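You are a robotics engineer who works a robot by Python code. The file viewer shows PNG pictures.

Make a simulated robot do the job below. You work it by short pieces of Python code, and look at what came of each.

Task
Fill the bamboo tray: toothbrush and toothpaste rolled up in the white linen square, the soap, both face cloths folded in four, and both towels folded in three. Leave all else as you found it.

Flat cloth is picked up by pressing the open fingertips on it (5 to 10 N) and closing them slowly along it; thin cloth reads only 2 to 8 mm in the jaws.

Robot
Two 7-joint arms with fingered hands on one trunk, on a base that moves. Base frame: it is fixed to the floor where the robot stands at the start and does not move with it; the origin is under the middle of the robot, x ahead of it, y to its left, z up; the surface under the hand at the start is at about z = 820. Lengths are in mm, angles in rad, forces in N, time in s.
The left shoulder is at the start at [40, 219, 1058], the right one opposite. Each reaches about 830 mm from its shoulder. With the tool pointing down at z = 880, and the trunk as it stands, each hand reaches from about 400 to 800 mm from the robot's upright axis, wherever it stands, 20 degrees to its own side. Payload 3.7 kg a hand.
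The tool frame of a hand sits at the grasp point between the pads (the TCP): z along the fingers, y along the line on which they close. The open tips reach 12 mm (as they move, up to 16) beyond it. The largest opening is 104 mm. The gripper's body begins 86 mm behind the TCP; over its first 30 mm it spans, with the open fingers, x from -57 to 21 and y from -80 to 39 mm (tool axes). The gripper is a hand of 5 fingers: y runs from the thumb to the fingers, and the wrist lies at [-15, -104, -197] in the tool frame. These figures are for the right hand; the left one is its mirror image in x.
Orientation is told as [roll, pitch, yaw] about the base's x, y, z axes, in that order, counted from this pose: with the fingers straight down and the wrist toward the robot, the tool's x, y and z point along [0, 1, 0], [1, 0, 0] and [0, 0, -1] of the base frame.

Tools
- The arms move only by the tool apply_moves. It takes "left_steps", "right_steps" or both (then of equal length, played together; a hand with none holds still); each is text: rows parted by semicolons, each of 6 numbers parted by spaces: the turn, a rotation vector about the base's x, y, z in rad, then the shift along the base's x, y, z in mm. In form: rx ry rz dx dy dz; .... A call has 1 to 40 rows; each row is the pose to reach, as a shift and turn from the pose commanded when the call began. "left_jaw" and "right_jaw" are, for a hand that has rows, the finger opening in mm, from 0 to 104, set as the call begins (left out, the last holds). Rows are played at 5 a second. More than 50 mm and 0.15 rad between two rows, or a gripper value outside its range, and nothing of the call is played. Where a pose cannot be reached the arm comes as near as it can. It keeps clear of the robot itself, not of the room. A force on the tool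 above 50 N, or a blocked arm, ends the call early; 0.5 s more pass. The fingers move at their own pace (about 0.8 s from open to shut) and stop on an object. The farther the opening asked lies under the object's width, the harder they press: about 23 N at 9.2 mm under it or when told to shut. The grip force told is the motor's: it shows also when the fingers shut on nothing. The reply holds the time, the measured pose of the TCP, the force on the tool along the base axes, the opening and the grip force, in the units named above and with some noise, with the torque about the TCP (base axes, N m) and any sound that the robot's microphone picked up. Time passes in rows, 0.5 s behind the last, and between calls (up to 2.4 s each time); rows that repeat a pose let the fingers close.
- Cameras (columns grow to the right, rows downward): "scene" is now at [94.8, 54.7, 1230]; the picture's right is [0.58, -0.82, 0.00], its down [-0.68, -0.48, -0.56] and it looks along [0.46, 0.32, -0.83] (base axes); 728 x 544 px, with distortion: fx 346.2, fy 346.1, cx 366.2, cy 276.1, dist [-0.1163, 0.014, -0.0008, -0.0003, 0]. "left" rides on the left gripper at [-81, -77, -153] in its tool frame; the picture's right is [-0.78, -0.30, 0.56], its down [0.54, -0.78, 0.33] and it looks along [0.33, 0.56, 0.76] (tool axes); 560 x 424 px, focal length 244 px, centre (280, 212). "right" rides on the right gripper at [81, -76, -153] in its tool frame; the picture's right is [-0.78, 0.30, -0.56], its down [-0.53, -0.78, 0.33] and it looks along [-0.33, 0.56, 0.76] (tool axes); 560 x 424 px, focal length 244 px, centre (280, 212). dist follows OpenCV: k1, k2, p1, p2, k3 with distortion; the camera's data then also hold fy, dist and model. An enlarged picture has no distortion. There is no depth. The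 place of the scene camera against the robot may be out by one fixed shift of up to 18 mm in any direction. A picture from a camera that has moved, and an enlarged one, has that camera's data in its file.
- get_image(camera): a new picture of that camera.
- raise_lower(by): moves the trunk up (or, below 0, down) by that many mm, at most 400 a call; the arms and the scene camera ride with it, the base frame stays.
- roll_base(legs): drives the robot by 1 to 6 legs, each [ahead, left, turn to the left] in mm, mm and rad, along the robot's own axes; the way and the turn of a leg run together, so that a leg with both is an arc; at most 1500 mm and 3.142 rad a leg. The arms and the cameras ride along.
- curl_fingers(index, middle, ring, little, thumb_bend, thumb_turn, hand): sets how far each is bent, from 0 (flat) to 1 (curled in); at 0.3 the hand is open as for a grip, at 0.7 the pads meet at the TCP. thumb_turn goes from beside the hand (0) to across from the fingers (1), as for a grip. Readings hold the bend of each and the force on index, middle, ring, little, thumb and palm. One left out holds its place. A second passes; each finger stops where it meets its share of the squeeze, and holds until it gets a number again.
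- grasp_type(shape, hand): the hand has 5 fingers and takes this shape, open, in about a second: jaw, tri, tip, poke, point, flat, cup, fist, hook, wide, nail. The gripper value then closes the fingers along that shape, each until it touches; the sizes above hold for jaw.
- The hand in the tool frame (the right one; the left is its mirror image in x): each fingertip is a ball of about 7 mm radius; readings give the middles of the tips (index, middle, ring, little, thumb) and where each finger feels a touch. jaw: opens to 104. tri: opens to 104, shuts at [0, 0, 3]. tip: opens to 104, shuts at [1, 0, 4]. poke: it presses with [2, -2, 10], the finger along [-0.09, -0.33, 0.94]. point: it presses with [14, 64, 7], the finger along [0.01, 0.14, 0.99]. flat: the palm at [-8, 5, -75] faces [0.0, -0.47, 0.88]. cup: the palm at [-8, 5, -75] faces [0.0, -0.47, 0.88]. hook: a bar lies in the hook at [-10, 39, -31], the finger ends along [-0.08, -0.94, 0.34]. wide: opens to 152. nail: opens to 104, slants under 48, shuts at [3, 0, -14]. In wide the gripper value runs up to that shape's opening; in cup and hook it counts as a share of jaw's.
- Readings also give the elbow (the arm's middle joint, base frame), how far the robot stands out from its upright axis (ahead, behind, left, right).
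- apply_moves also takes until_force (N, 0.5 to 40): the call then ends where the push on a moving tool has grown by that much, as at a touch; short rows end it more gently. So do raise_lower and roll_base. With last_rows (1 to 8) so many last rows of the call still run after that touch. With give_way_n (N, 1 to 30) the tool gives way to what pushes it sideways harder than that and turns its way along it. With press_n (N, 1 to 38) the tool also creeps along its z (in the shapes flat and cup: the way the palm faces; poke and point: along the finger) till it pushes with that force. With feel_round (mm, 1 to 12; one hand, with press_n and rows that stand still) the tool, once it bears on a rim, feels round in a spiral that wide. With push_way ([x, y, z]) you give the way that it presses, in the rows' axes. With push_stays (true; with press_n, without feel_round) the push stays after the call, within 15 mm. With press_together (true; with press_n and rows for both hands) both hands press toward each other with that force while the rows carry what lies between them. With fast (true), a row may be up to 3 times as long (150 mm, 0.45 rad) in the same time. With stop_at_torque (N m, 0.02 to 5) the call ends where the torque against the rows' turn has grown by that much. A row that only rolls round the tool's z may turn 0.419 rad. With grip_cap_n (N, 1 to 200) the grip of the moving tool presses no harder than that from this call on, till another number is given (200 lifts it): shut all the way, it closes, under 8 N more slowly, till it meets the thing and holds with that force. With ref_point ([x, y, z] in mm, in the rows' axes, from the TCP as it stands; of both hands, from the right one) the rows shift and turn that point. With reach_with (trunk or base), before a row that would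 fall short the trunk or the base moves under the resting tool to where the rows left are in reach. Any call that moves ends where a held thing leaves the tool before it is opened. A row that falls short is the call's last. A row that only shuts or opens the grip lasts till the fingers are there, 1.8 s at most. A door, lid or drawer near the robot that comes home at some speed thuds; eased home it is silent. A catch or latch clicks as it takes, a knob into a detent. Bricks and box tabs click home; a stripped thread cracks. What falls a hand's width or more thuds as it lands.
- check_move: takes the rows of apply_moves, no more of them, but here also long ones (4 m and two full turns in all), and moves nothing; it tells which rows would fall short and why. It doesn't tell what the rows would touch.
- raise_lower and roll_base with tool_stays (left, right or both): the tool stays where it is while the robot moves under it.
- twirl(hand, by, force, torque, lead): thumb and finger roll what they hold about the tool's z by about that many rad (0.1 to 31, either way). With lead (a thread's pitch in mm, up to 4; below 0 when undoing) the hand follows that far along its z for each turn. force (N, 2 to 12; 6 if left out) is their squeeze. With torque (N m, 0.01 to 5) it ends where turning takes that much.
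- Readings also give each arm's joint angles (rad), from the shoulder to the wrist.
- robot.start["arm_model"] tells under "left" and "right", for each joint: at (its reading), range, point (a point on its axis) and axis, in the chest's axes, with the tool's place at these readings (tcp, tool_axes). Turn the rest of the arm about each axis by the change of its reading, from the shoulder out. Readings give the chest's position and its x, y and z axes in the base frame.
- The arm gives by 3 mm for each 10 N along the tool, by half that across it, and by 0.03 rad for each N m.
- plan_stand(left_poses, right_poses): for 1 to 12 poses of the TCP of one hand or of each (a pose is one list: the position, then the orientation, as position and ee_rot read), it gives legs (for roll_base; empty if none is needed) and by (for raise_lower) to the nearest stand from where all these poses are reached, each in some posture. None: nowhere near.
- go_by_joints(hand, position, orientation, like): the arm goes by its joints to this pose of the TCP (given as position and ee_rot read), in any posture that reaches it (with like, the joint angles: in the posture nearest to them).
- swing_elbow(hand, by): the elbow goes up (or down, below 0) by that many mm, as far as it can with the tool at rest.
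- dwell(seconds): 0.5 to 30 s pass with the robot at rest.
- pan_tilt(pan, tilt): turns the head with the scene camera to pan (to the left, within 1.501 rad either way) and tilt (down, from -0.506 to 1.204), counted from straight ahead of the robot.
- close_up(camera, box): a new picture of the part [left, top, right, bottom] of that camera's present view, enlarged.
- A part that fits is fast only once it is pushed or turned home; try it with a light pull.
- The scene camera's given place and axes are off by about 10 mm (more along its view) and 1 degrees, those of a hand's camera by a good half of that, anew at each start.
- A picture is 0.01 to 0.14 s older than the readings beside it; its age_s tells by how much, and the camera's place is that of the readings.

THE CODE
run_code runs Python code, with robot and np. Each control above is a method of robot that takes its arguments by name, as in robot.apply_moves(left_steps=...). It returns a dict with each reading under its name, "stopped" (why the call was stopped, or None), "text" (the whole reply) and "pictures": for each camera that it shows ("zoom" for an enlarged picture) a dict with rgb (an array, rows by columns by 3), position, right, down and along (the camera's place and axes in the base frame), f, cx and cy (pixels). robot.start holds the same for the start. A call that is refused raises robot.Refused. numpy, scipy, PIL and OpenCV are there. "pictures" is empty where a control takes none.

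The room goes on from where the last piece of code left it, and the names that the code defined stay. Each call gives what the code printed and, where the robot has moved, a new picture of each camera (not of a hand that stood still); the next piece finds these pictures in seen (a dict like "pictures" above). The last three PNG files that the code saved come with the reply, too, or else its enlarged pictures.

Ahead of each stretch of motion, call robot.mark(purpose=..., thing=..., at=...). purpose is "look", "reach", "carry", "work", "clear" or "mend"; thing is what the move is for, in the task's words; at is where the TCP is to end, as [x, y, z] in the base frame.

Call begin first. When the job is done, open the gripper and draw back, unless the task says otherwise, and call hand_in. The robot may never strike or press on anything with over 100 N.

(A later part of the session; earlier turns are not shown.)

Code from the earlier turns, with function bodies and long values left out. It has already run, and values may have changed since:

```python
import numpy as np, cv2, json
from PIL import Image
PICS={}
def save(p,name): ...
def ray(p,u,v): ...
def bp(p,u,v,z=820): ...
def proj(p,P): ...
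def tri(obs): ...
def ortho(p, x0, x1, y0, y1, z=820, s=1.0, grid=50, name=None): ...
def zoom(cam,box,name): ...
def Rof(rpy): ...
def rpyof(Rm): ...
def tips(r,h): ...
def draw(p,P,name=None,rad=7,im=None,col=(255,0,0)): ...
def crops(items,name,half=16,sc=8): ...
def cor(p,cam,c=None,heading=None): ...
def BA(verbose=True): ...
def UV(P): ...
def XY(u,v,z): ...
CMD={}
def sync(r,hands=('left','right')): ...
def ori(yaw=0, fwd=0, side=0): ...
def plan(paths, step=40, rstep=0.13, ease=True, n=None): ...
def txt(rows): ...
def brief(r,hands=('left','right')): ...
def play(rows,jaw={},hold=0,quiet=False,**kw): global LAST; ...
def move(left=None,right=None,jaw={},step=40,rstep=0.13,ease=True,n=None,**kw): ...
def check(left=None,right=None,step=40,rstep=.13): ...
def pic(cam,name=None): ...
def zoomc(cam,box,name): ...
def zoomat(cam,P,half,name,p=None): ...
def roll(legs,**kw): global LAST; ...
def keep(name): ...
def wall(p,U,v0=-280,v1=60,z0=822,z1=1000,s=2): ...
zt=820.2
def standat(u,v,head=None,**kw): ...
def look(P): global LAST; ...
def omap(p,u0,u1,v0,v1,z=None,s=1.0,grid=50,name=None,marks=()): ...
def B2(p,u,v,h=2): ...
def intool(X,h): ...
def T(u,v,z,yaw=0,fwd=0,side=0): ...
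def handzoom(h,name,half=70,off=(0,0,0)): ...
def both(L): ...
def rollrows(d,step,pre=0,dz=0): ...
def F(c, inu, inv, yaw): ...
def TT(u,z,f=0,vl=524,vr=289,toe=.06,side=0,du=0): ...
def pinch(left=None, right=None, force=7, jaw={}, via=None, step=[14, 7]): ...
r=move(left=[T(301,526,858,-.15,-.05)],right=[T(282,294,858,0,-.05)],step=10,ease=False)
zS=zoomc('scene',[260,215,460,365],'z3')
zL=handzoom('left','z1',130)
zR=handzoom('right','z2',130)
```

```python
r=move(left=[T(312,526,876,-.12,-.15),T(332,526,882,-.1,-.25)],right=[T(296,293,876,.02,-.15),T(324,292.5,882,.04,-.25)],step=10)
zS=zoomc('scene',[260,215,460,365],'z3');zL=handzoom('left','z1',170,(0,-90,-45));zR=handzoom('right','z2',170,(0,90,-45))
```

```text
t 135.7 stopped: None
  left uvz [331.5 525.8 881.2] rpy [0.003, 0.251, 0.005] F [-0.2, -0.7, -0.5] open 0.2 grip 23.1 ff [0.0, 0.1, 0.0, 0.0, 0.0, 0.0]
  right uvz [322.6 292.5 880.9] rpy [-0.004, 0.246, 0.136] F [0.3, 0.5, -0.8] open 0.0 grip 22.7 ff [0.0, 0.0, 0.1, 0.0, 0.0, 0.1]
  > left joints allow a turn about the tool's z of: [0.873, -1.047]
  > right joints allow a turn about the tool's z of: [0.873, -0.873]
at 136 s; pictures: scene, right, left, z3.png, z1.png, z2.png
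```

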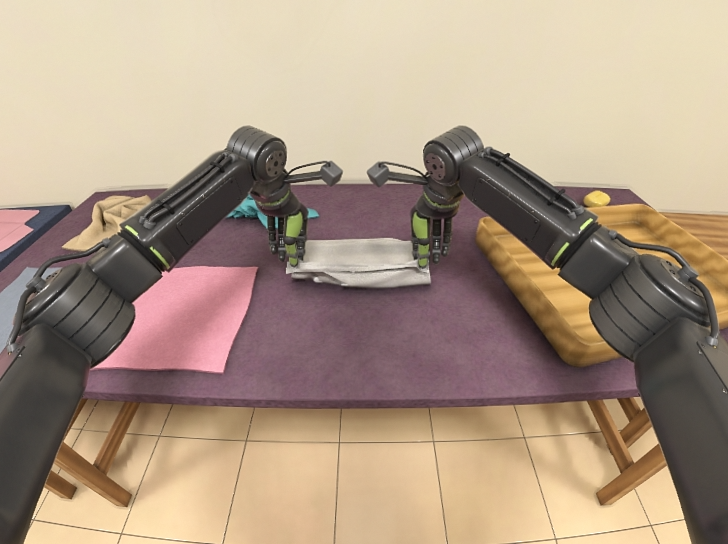

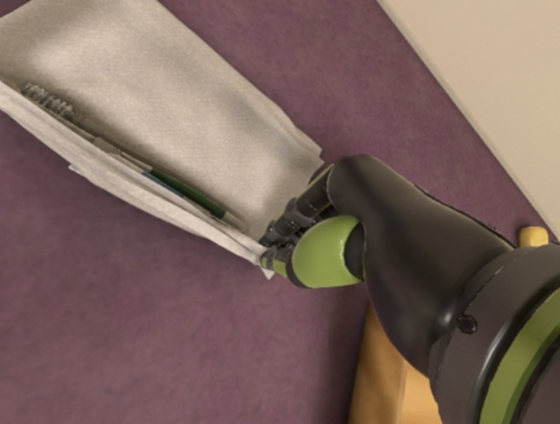

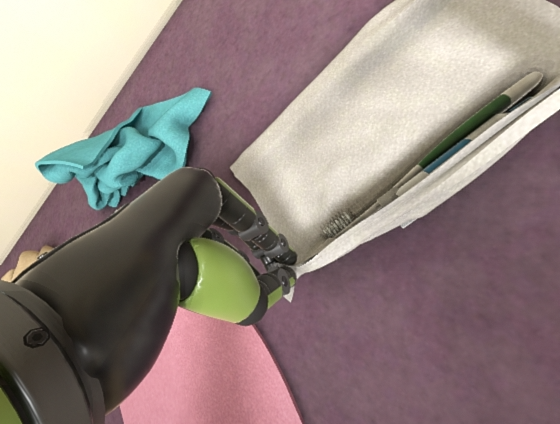

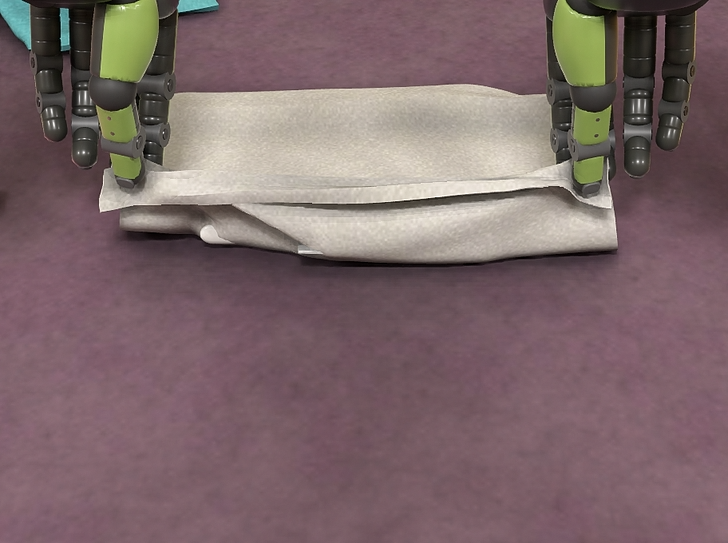

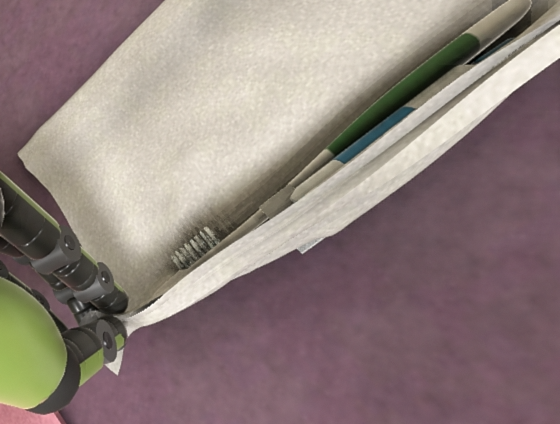

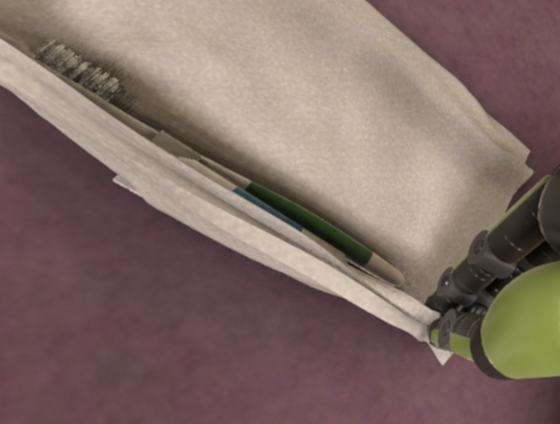

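```python
zS2=zoomc('scene',[295,255,365,305],'z3');zL2=zoomc('left',[300,170,420,261],'z1')
print('brush end',UV(tri([(zR,402,277),(cor(seen['left'],'left'),541,73)])[0]),'gs',UV(tri([(zR,249,187),(zL,330,152)])[0]),'band',UV(tri([(zR,236,189),(zL,337,160)])[0]))
print(B2(zS,203,236,8),B2(zS,300,252,8),B2(zS,400,262,4),B2(zS,617,248,3),B2(zS,120,228,3),B2(zS,350,88,3))
```

```text
brush end [336.8 312.2 836.4] gs [335.4 401.8 828.8] band [328.6 404.1 838.3]
[330.8 494.7 828.2] [317.2 440.7 828.2] [313.3 386.5 824.2] [325.5 267.1 823.2] [343.9 543.1 823.2] [485.3 416.8 823.2]
at 136 s; pictures: z3.png, z1.png
```

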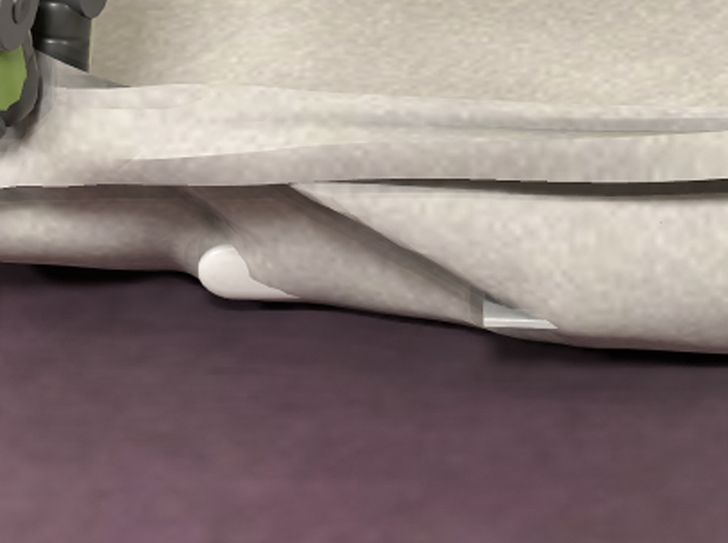

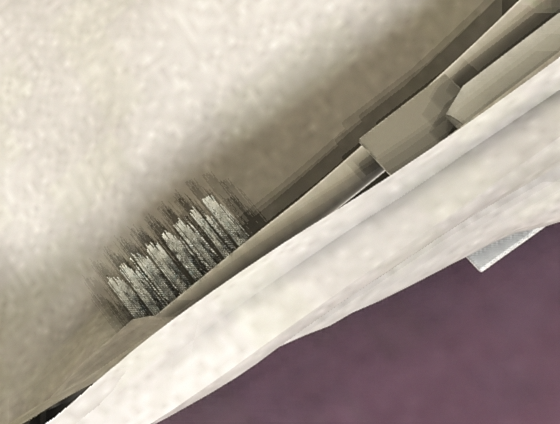

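```python
kw=dict(left=[T(349,526,871,-.08,-.28),T(362,526,853,-.07,-.28),T(365,526,843,-.07,-.28)],right=[T(343,292.5,871,.05,-.28),T(356,292.5,853,.06,-.28),T(359,292.5,843,.06,-.28)])
check(**kw,step=10)
r=move(**kw,step=10)
zS=zoomc('scene',[270,220,450,330],'z3');zL=handzoom('left','z1',170,(0,-90,-15));zR=handzoom('right','z2',170,(0,90,-15))
```

```text
7 rows: every row is in reach
left fingertips at the last pose, as now bent (base frame): [[309.0, 553.0, 839.0], [307.0, 568.0, 838.0], [308.0, 588.0, 842.0], [312.0, 603.0, 853.0], [297.0, 560.0, 845.0]]
right fingertips at the last pose, as now bent (base frame): [[327.0, 334.0, 838.0], [330.0, 316.0, 838.0], [331.0, 299.0, 843.0], [338.0, 285.0, 854.0], [320.0, 325.0, 841.0]]
t 138.0 stopped: None
  left uvz [365.6 525.1 843.2] rpy [0.008, 0.285, 0.039] F [0.1, -0.3, 1.1] open 0.2 grip 23.2 ff [0.0, 0.1, 0.0, 0.1, 0.0, 0.1]
  right uvz [358.1 293.  843.4] rpy [-0.007, 0.279, 0.152] F [0.2, 1.1, -0.3] open 0.0 grip 23.3 ff [0.1, 0.0, 0.0, 0.0, 0.1, 0.0]
  > left joints allow a turn about the tool's z of: [0.349, -0.524]
  > right joints allow a turn about the tool's z of: [0.524, -0.349]
at 139 s; pictures: scene, right, left, z3.png, z1.png, z2.png
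```

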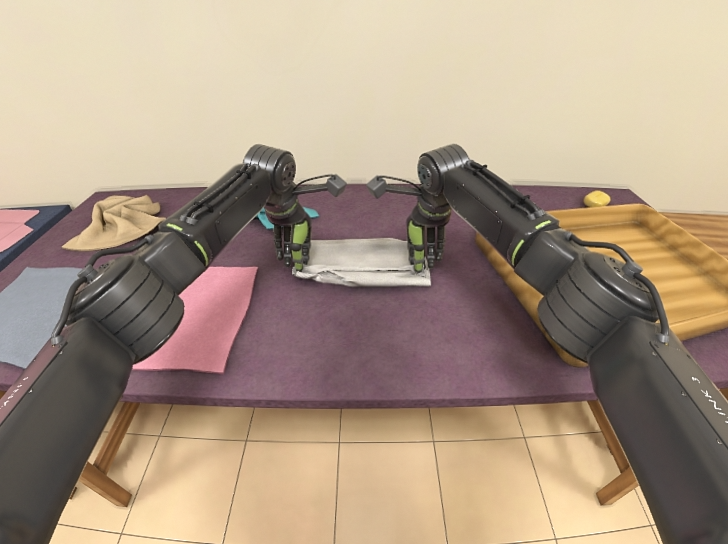

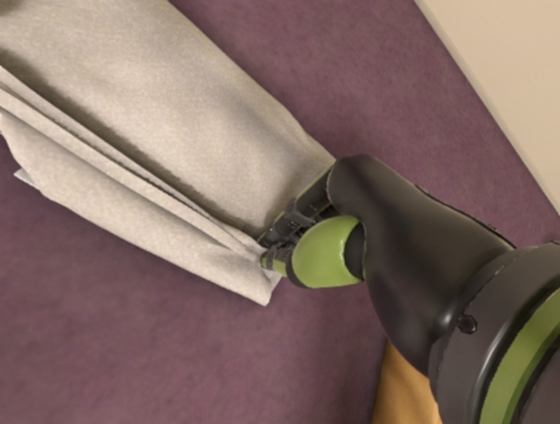

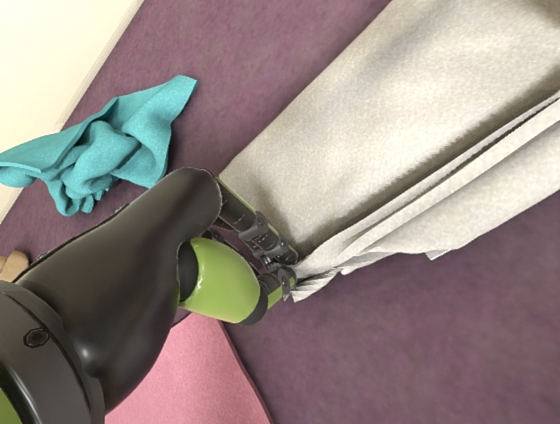

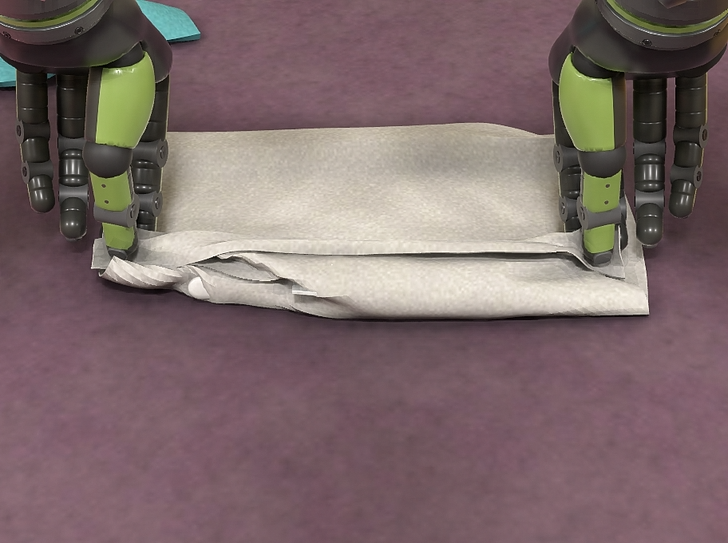

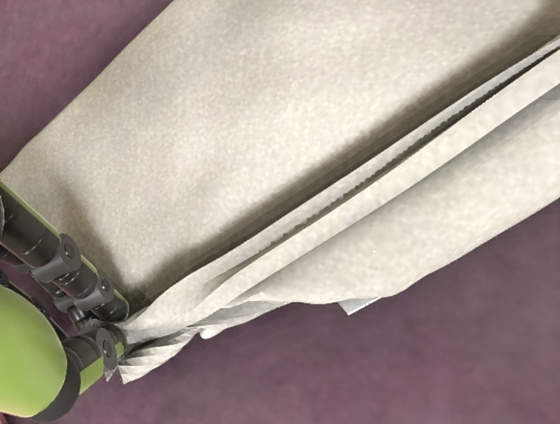

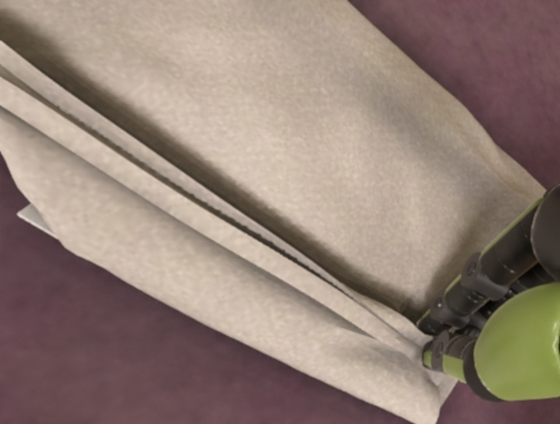

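```python
r=move(left=[T(365,525,845,-.07,-.27)],right=[T(359,293,845,.06,-.27)],jaw={'left':18,'right':18},n=1,hold=1,quiet=True)
r=move(left=[T(370,528,866,-.07,-.2),T(360,528,885,-.07,0)],right=[T(364,290,866,.06,-.2),T(358,290,885,.06,0)],step=14,quiet=True)
robot.mark(purpose='reach',thing='far corners of the linen square',at=list(XY(440,292,834)))
r=standat(-240,403)
zS=zoomc('scene',[250,230,470,380],'z3');zL=handzoom('left','z1',170,(-30,-70,-60));zR=handzoom('right','z2',170,(-30,70,-60))
```

```text
base [-279.1, 374.7, 0.099] None
stand uv [-240.   400.9] -0.0018148716949162313
at 144 s; pictures: scene, right, left, z3.png, z1.png, z2.png
```

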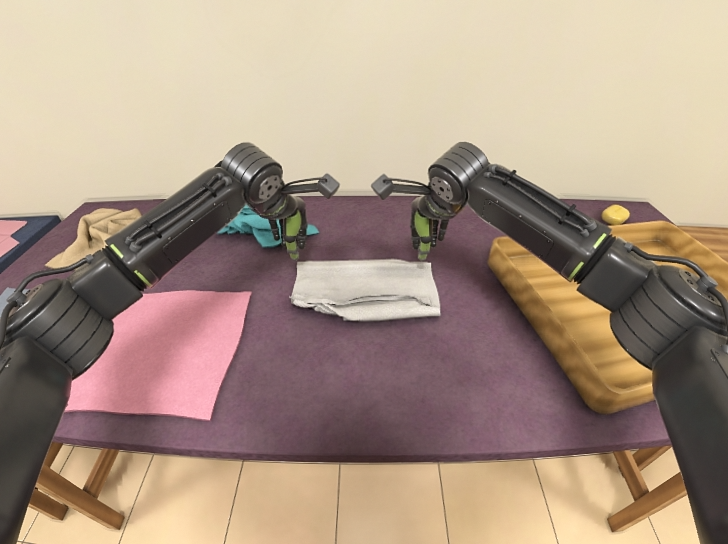

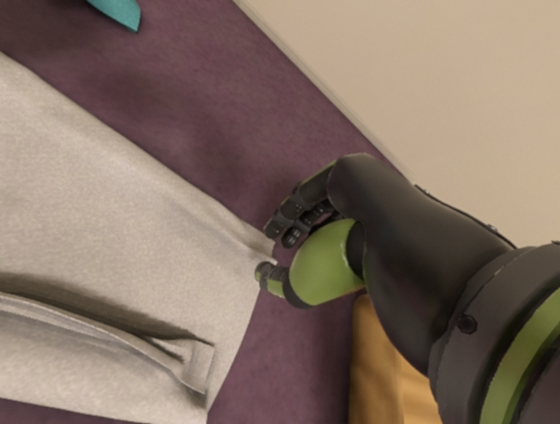

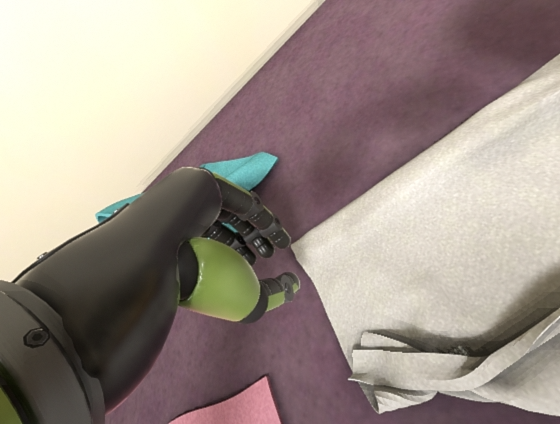

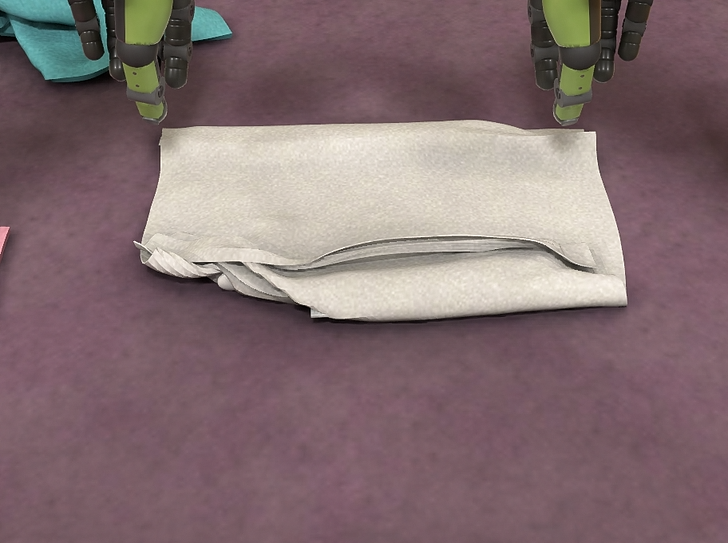

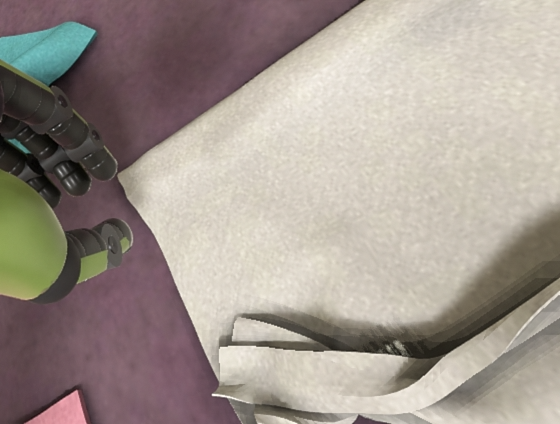

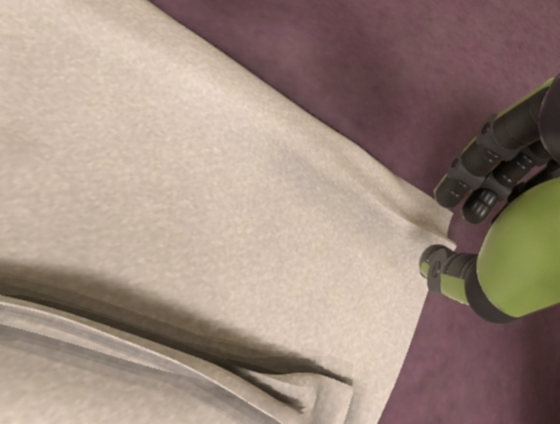

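```python
A=keep('h')
omap(zS,280,520,240,570,z=zt+3,s=3,grid=20,name='o1')
print(UV(tri([(zS,163,129),(zL,118,176)])[0]),UV(tri([(zS,596,132),(zR,456,245)])[0]),UV(tri([(zS,400,237),(zR,60,308)])[0]))
print(UV(tri([(zS,330,123),(zL,330,20)])[0]))
```

```text
[470.1 544.4 828.7] [451.9 268.5 840. ] [347.5 396.  848.3]
[448.  422.4 860.4]
at 144 s; pictures: o1.png
```

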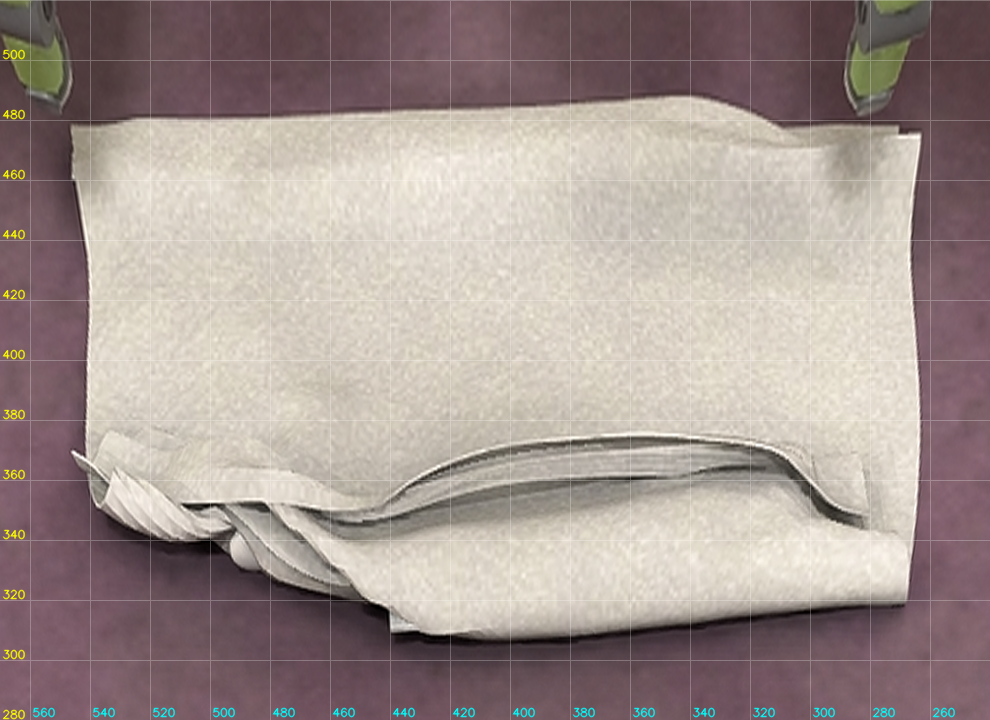

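```python
r=move(left=[T(449,524,862,-.06,0)],right=[T(449,288,862,.06,0)],jaw={'left':34,'right':34},step=12,ease=False,quiet=True)
robot.mark(purpose='work',thing='roll the linen square round toothbrush and toothpaste',at=list(XY(449,288,834)))
r=pinch(left=(449,524,834,-.06,.0),right=(449,288,834,.06,.0))
r=move(left=[T(448,524,860,-.06,.08)],right=[T(448,288,860,.06,.08)],step=10,ease=False);sync(r)
zS=zoomc('scene',[250,230,470,380],'z3');zL=handzoom('left','z1',130);zR=handzoom('right','z2',130)
```

```text
{'left': (array([450.1, 524.1, 831.9]), 6.5), 'right': (array([449.8, 287.3, 831.2]), 8.1)}
t 149.1 stopped: None
  left uvz [450.7 524.7 833.7] rpy [-0.001, -0.009, 0.037] F [2.2, 0.1, 7.2] open 0.0 grip 5.0 ff [0.0, 0.0, 0.0, 0.1, 0.9, 0.0]
  right uvz [448.  289.1 833.2] rpy [-0.001, -0.001, 0.166] F [-2.1, -0.1, 6.4] open 0.0 grip 8.1 ff [0.0, 0.0, 0.0, 0.0, 3.6, 0.0]
  > left_touch: [-, -, -, -, [-4.7, -12.7, 12.6]]
  > right_touch: [-, -, -, -, [3.6, -14.6, 13.6]]
  > left joints allow a turn about the tool's z of: [0.873, -1.047]
  > right joints allow a turn about the tool's z of: [1.047, -0.873]
[-5.4, 4.7, 4.2] [11.6, 3.0, 5.0] [0.2, -9.9, 4.5]
[5.8, 1.3, 3.8] [-11.3, 2.3, 5.9] [0.6, -11.9, 4.2]
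t 150.2 stopped: None
  left uvz [446.2 524.2 856.2] rpy [0.006, -0.068, 0.047] F [0.2, -0.5, -0.1] open 0.0 grip 22.4 ff [0.0, 0.0, 0.0, 0.0, 0.1, 0.0]
  right uvz [449.3 287.5 859.5] rpy [0.002, -0.084, 0.157] F [-0.5, 0.7, -0.2] open 0.0 grip 23.0 ff [0.0, 0.0, 0.0, 0.0, 0.1, 0.0]
  > left joints allow a turn about the tool's z of: [1.047, -1.222]
  > right joints allow a turn about the tool's z of: [1.222, -1.047]
at 151 s; pictures: scene, right, left, z3.png, z1.png, z2.png
```

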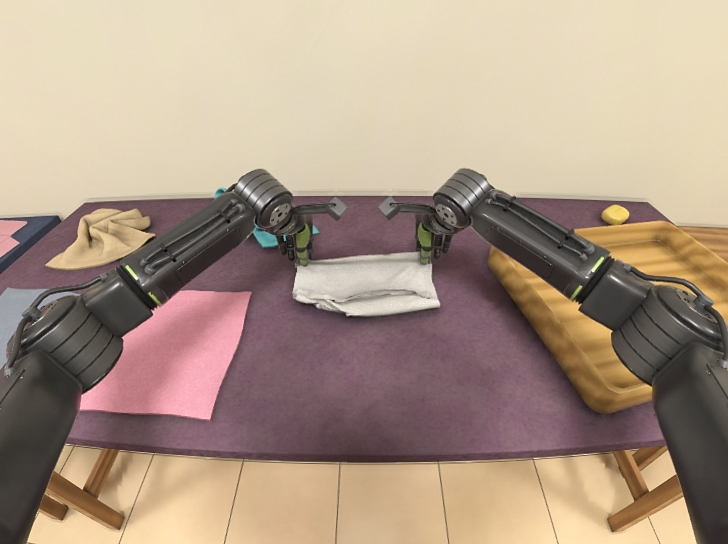

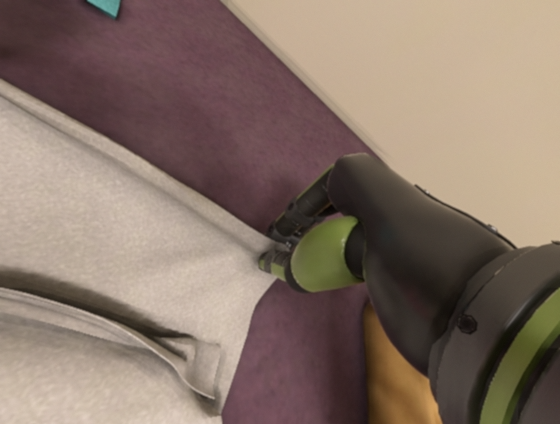

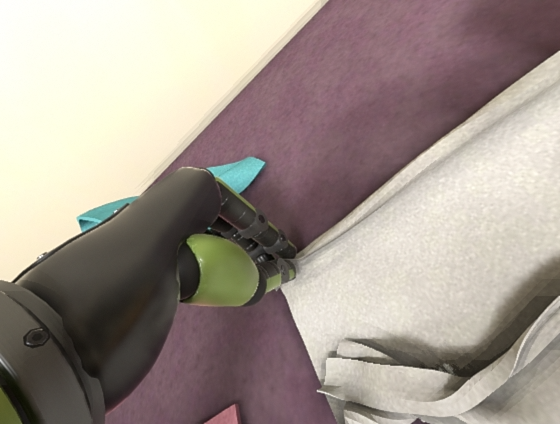

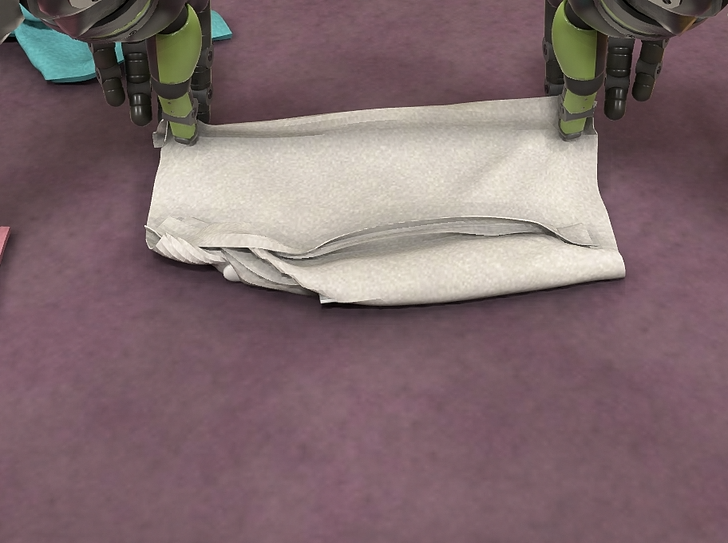

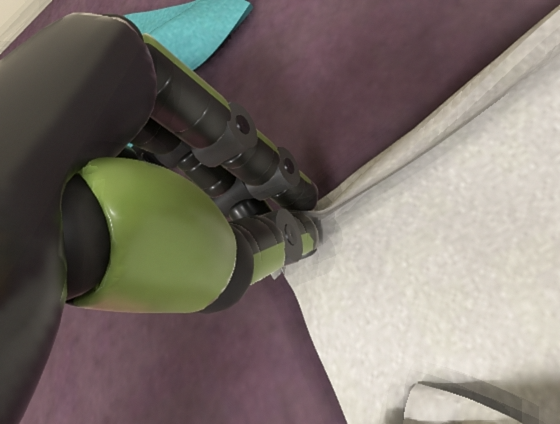

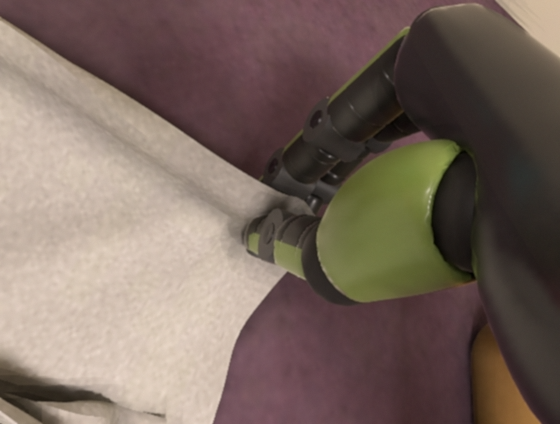

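```python
def TT(u,z,f=0,vl=524,vr=288.5,toe=.06,side=0,du=0): return dict(left=T(u+du,vl,z,-toe,f,-side),right=T(u-du,vr,z,toe,f,side))
kw=both([TT(420,887,.15),TT(378,906,.25),TT(338,899,.35),TT(308,878,.42),TT(294,856,.45)])
check(**kw,step=14)
r=move(**kw,step=14)
zS=zoomc('scene',[250,250,470,400],'z3');zL=handzoom('left','z1',170,(30,-70,-15));zR=handzoom('right','z2',170,(30,70,-15))
```

```text
15 rows: every row is in reach
left fingertips at the last pose, as now bent (base frame): [[247.0, 544.0, 854.0], [243.0, 562.0, 853.0], [239.0, 579.0, 856.0], [235.0, 593.0, 868.0], [236.0, 550.0, 850.0]]
right fingertips at the last pose, as now bent (base frame): [[267.0, 322.0, 852.0], [268.0, 309.0, 852.0], [268.0, 288.0, 853.0], [267.0, 273.0, 866.0], [258.0, 315.0, 847.0]]
t 154.8 stopped: None
  left uvz [293.3 523.2 855.3] rpy [-0.007, -0.448, 0.035] F [0.0, 0.0, 0.2] open 0.0 grip 23.7 ff [0.0, 0.0, 0.0, 0.0, 0.1, 0.0]
  right uvz [293.6 287.1 855. ] rpy [0.0, -0.442, 0.159] F [0.3, 0.3, -0.9] open 0.0 grip 23.0 ff [0.0, 0.0, 0.0, 0.0, 0.0, 0.0]
  > left joints allow a turn about the tool's z of: [4.189, -0.873]
  > right joints allow a turn about the tool's z of: [0.873, -4.189]
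at 155 s; pictures: scene, right, left, z3.png, z1.png, z2.png
```

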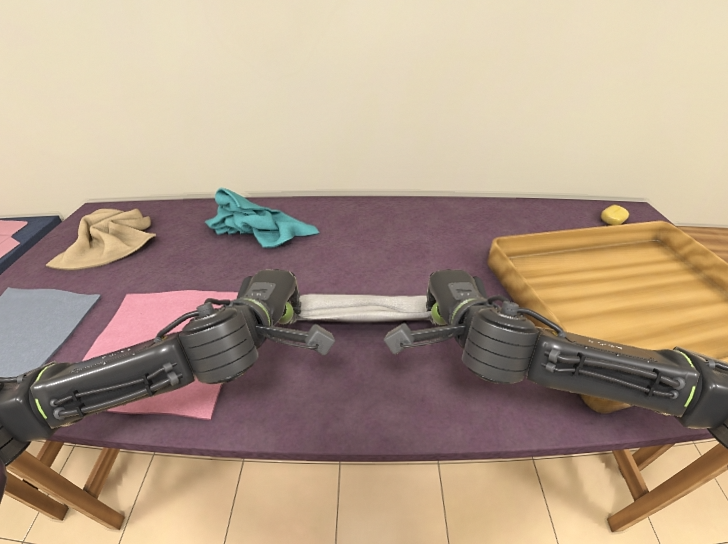

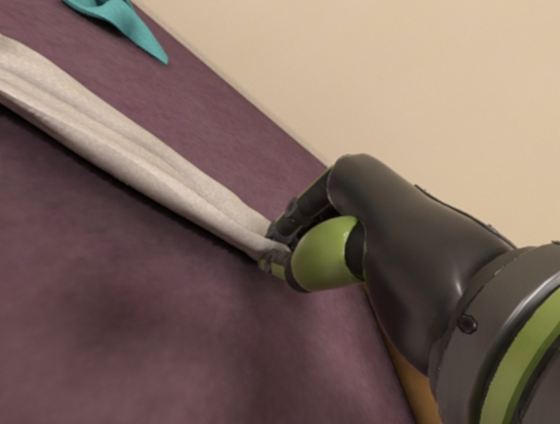

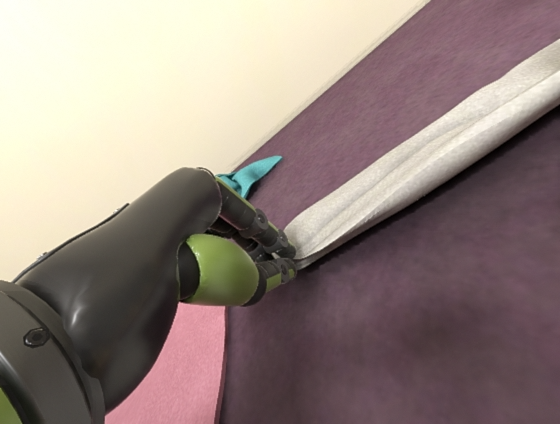

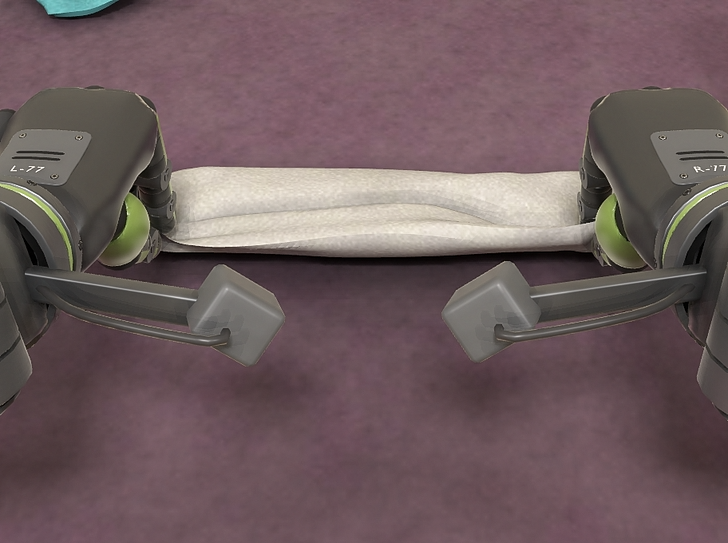

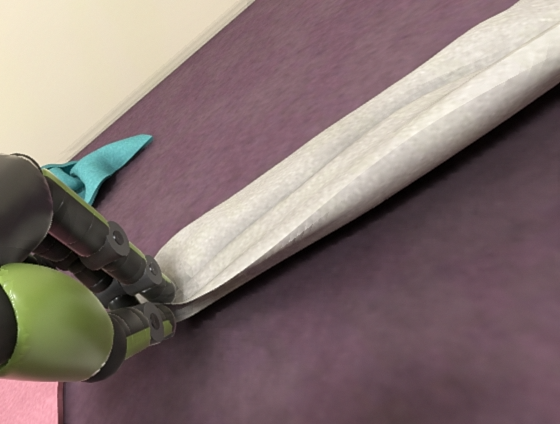

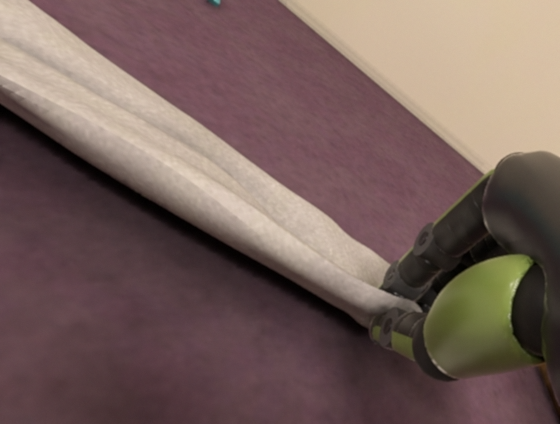

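```python
print(B2(zS,400,171,18),B2(zS,400,171,25),B2(zS,200,168,15),B2(zS,560,173,15))
r=move(**both([TT(287,848,.45),TT(284,841.5,.45)]),step=6,ease=False)
zS=zoomc('scene',[250,250,470,400],'z1');
r=move(**both([TT(284,844,.45,523,289.5)]),jaw={'left':20,'right':20},n=1,hold=1,quiet=True)
r=move(left=[T(272,526,866,-.06,.4),T(262,560,900,-.1,.2)],right=[T(272,286,866,.06,.4),T(262,262,900,.1,.2)],step=[14,25]);sync(r)
zS=zoomc('scene',[260,250,460,380],'z3');zL=zoomat('left',XY(320,440,835),170,'z2')
```

```text
[356.1 391.4 838.2] [348.5 391.5 845.2] [361.5 505.8 835.2] [357.9 300.3 835.2]
t 155.9 stopped: None
  left uvz [283.  523.3 842.2] rpy [-0.007, -0.448, 0.035] F [0.0, -0.5, 0.6] open 0.0 grip 22.8 ff [0.1, 0.0, 0.1, 0.0, 0.0, 0.1]
  right uvz [283.6 287.1 840.8] rpy [0.001, -0.448, 0.16] F [-0.4, 0.5, -0.1] open 0.0 grip 23.1 ff [0.0, 0.1, 0.1, 0.1, 0.0, 0.0]
  > left joints allow a turn about the tool's z of: [4.363, -0.873]
  > right joints allow a turn about the tool's z of: [0.873, -1.222]
t 158.3 stopped: None
  left uvz [263.4 561.  900.9] rpy [-0.006, -0.199, -0.003] F [-0.5, -0.4, 0.3] open 20.6 grip 0.0 ff [0.0, 0.0, 0.0, 0.1, 0.0, 0.1]
  right uvz [262.7 260.2 898. ] rpy [-0.001, -0.191, 0.204] F [0.8, -0.3, 0.4] open 20.1 grip 0.2 ff [0.0, 0.1, 0.1, 0.1, 0.1, 0.0]
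  > left joints allow a turn about the tool's z of: [3.84, -1.92]
  > right joints allow a turn about the tool's z of: [1.92, -3.84]
at 158 s; pictures: scene, right, left, z1.png, z3.png, z2.png
```

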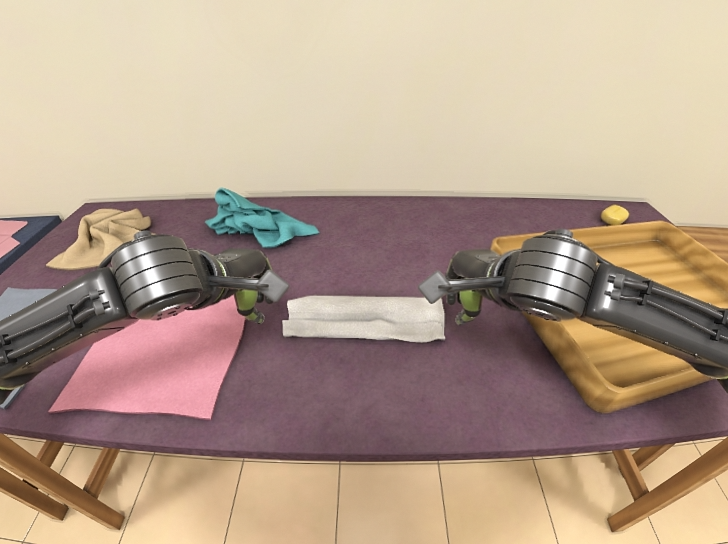

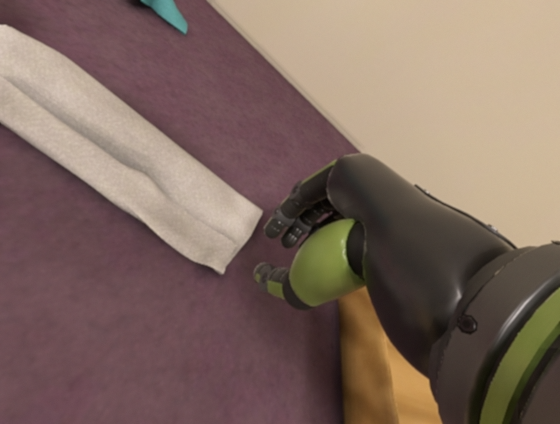

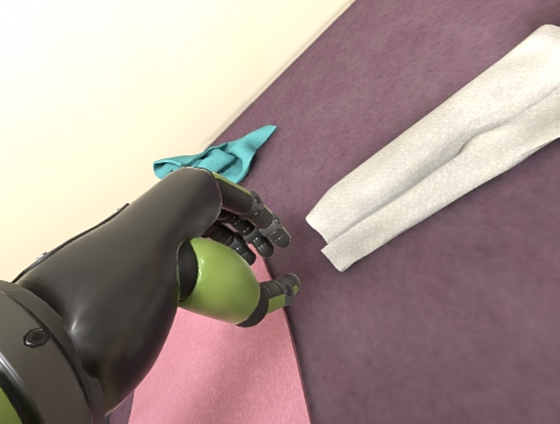

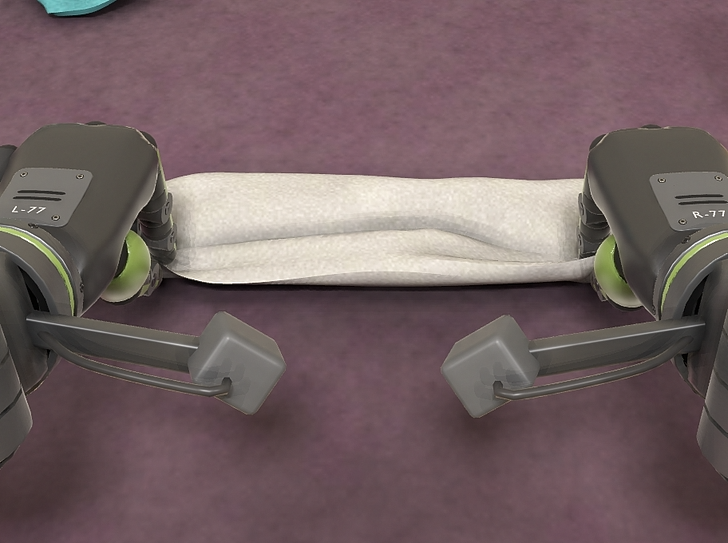

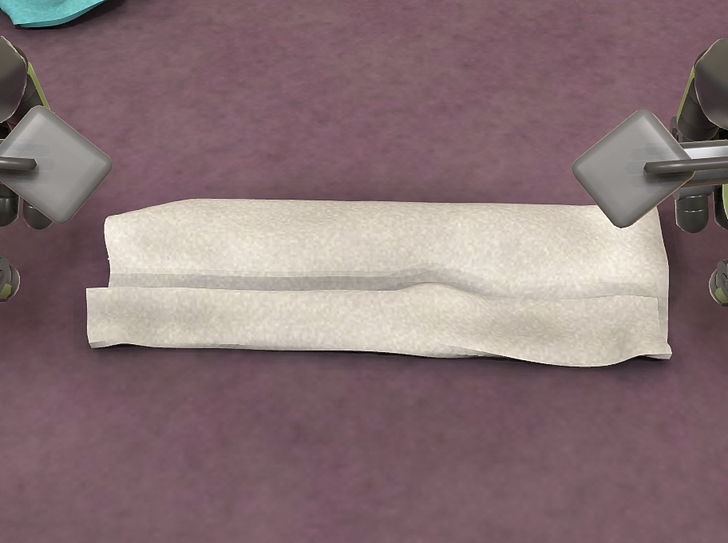

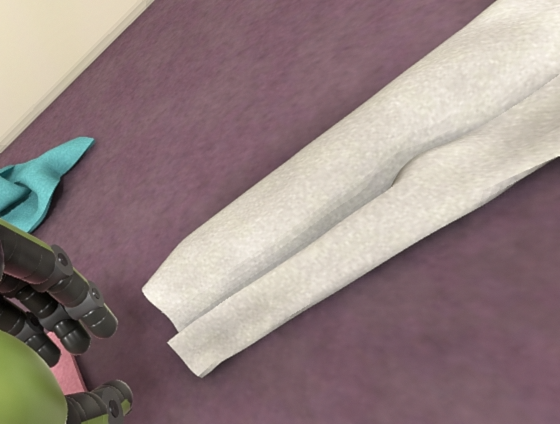

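```python
A=keep('i')
zR=zoomc('right',[120,120,300,290],'z2');zL=zoomc('left',[280,140,460,280],'z1')
omap(zS,250,410,240,570,z=zt+5,s=3,grid=20,name='o1')
```

```text
at 158 s; pictures: z2.png, z1.png, o1.png
```

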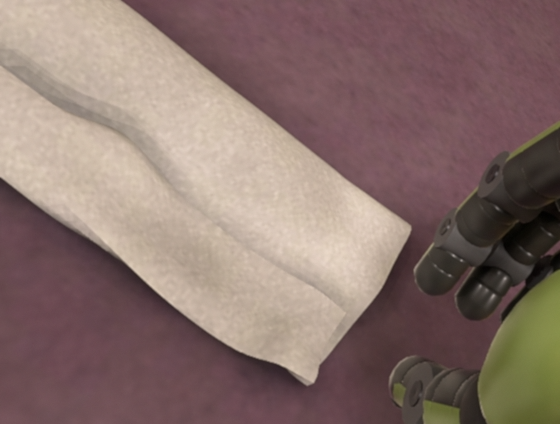

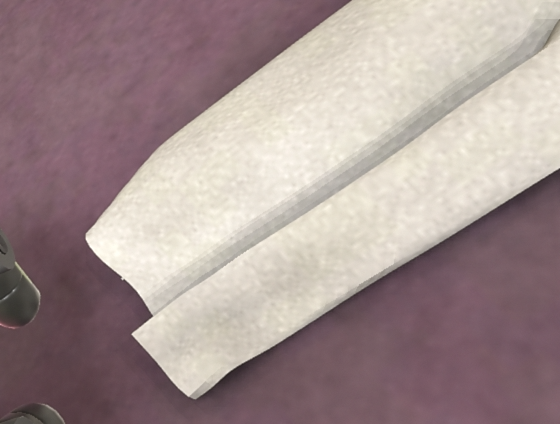

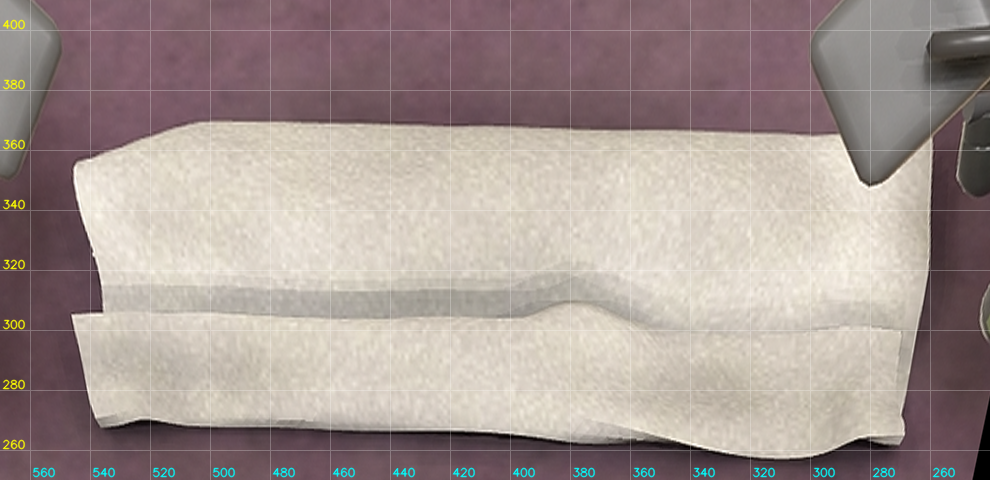

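```python
print('hemL',UV(tri([(zS,88,288),(zL,133,333)])[0]),'frontL',UV(tri([(zS,106,219),(zL,87,237)])[0]),'creaseL',UV(tri([(zS,93,347),(zL,194,398)])[0]))
print('hemR',UV(tri([(zS,659,297),(zR,346,313)])[0]),'creaseR',UV(tri([(zS,670,357),(zR,311,384)])[0]),'frontR',B2(zR,410,228,10),B2(zR,410,228,16))
print('bump',UV(tri([(zS,440,283),(zR,100,125)])[0]))
Pa=cor(PICS['a_scene'],'scene');Sg=cor(PICS['g_scene'],'scene');Sh=cor(PICS['i_scene'],'scene')
print('rim FL',UV(tri([(Pa,226,233),(Sg,479,220),(Sh,495,240)])[0]),'rim NL',UV(tri([(Pa,270,509),(Sg,580,353),(Sh,611,398)])[0]),'rim FR',UV(tri([(Pa,509,167),(Sg,643,205),(Sh,668,223)])[0]))
a=omap(Pa,50,700,-480,220,z=884,s=1,grid=50);b=omap(Pa,50,700,-480,220,z=826,s=1,grid=50);Image.fromarray(np.hstack([a,b])).save('o1.png')
```

```text
hemL [296.3 543.1 834.3] frontL [352.3 544.9 826.3] creaseL [272.8 538.8 819.2]
hemR [296.4 270.6 829.1] creaseR [263.8 269.5 824. ] frontR [359.1 262.4 830.2] [352.9 264.2 836.2]
bump [274.  376.7 864.6]
rim FL [473.8 139.2 880.7] rim NL [120.3  71.2 863.5] rim FR [ 554.6 -323.3  888.5]
at 158 s; pictures: o1.png
```

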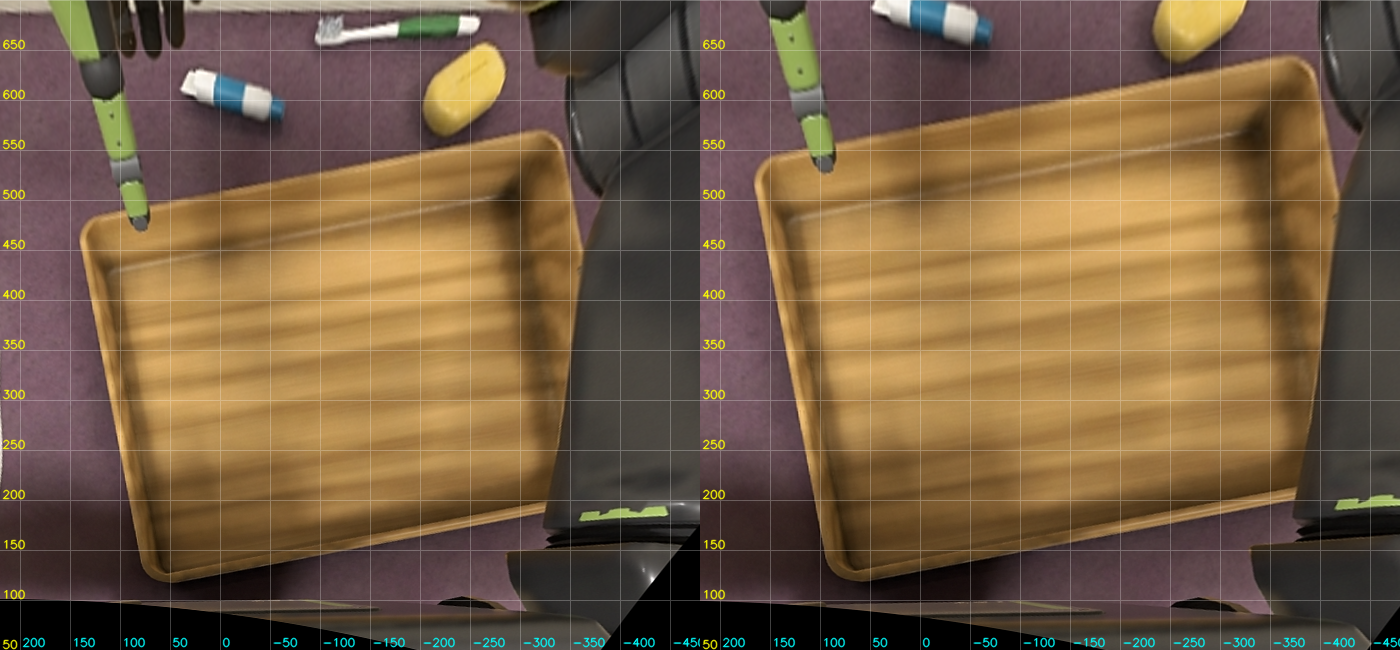

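```python
robot.mark(purpose='reach',thing='ends of the linen roll',at=list(XY(340,287,834)))
r=move(left=[T(320,535,885,-.08,.05),T(340,523,864,-.06,0)],right=[T(320,278,885,.08,.05),T(340,287,864,.06,0)],jaw={'left':39,'right':39},step=[30,18],quiet=True)
r=pinch(left=(340,523,834.5,-.06,.0),right=(340,287,834.5,.06,.0),force=5)
zS=zoomc('scene',[260,250,460,380],'z1')
robot.mark(purpose='work',thing='roll the linen square round toothbrush and toothpaste',at=list(XY(340,287,900)))
r=move(left=[T(340,523.5,862,-.06,0)],right=[T(340,286.5,862,.06,0)],step=8,ease=False);sync(r)
zS=zoomc('scene',[260,240,460,370],'z3');zR=handzoom('right','z2',170,(0,70,0))
```

```text
{'left': (array([339. , 522.1, 832.1]), 5.6), 'right': (array([339.9, 289.1, 833.3]), 4.7)}
t 163.9 stopped: None
  left uvz [339.6 522.  833. ] rpy [0.0, -0.001, 0.039] F [-1.1, -0.2, 6.5] open 0.3 grip 7.7 ff [0.0, 0.1, 0.0, 0.0, 1.7, 0.0]
  right uvz [339.9 288.3 833.1] rpy [0.004, -0.01, 0.155] F [0.3, 0.4, 5.8] open 0.0 grip 12.8 ff [0.0, 0.0, 0.1, 0.1, 0.0, 0.0]
  > left_touch: [-, -, -, -, [-2.2, -17.2, 13.7]]
  > left joints allow a turn about the tool's z of: [2.094, -2.094]
  > right joints allow a turn about the tool's z of: [2.094, -2.094]
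[-6.2, 2.5, 3.5] [11.2, 2.2, 4.3] [-0.4, -12.5, 4.2]
[7.1, 2.6, 4.6] [-11.5, 2.7, 4.1] [-1.4, -13.2, 4.5]
t 165.5 stopped: None
  left uvz [338.7 523.3 861.6] rpy [0.003, -0.002, 0.042] F [-0.7, 0.3, -0.1] open 0.3 grip 22.9 ff [0.1, 0.0, 0.1, 0.0, 0.0, 0.0]
  right uvz [339.2 286.9 862.8] rpy [-0.008, 0.005, 0.164] F [-0.5, -0.2, -0.6] open 0.0 grip 22.6 ff [0.0, 0.0, 0.1, 0.0, 0.1, 0.0]
  > left joints allow a turn about the tool's z of: [2.094, -2.094]
  > right joints allow a turn about the tool's z of: [2.094, -2.094]
at 166 s; pictures: scene, right, left, z1.png, z3.png, z2.png
```

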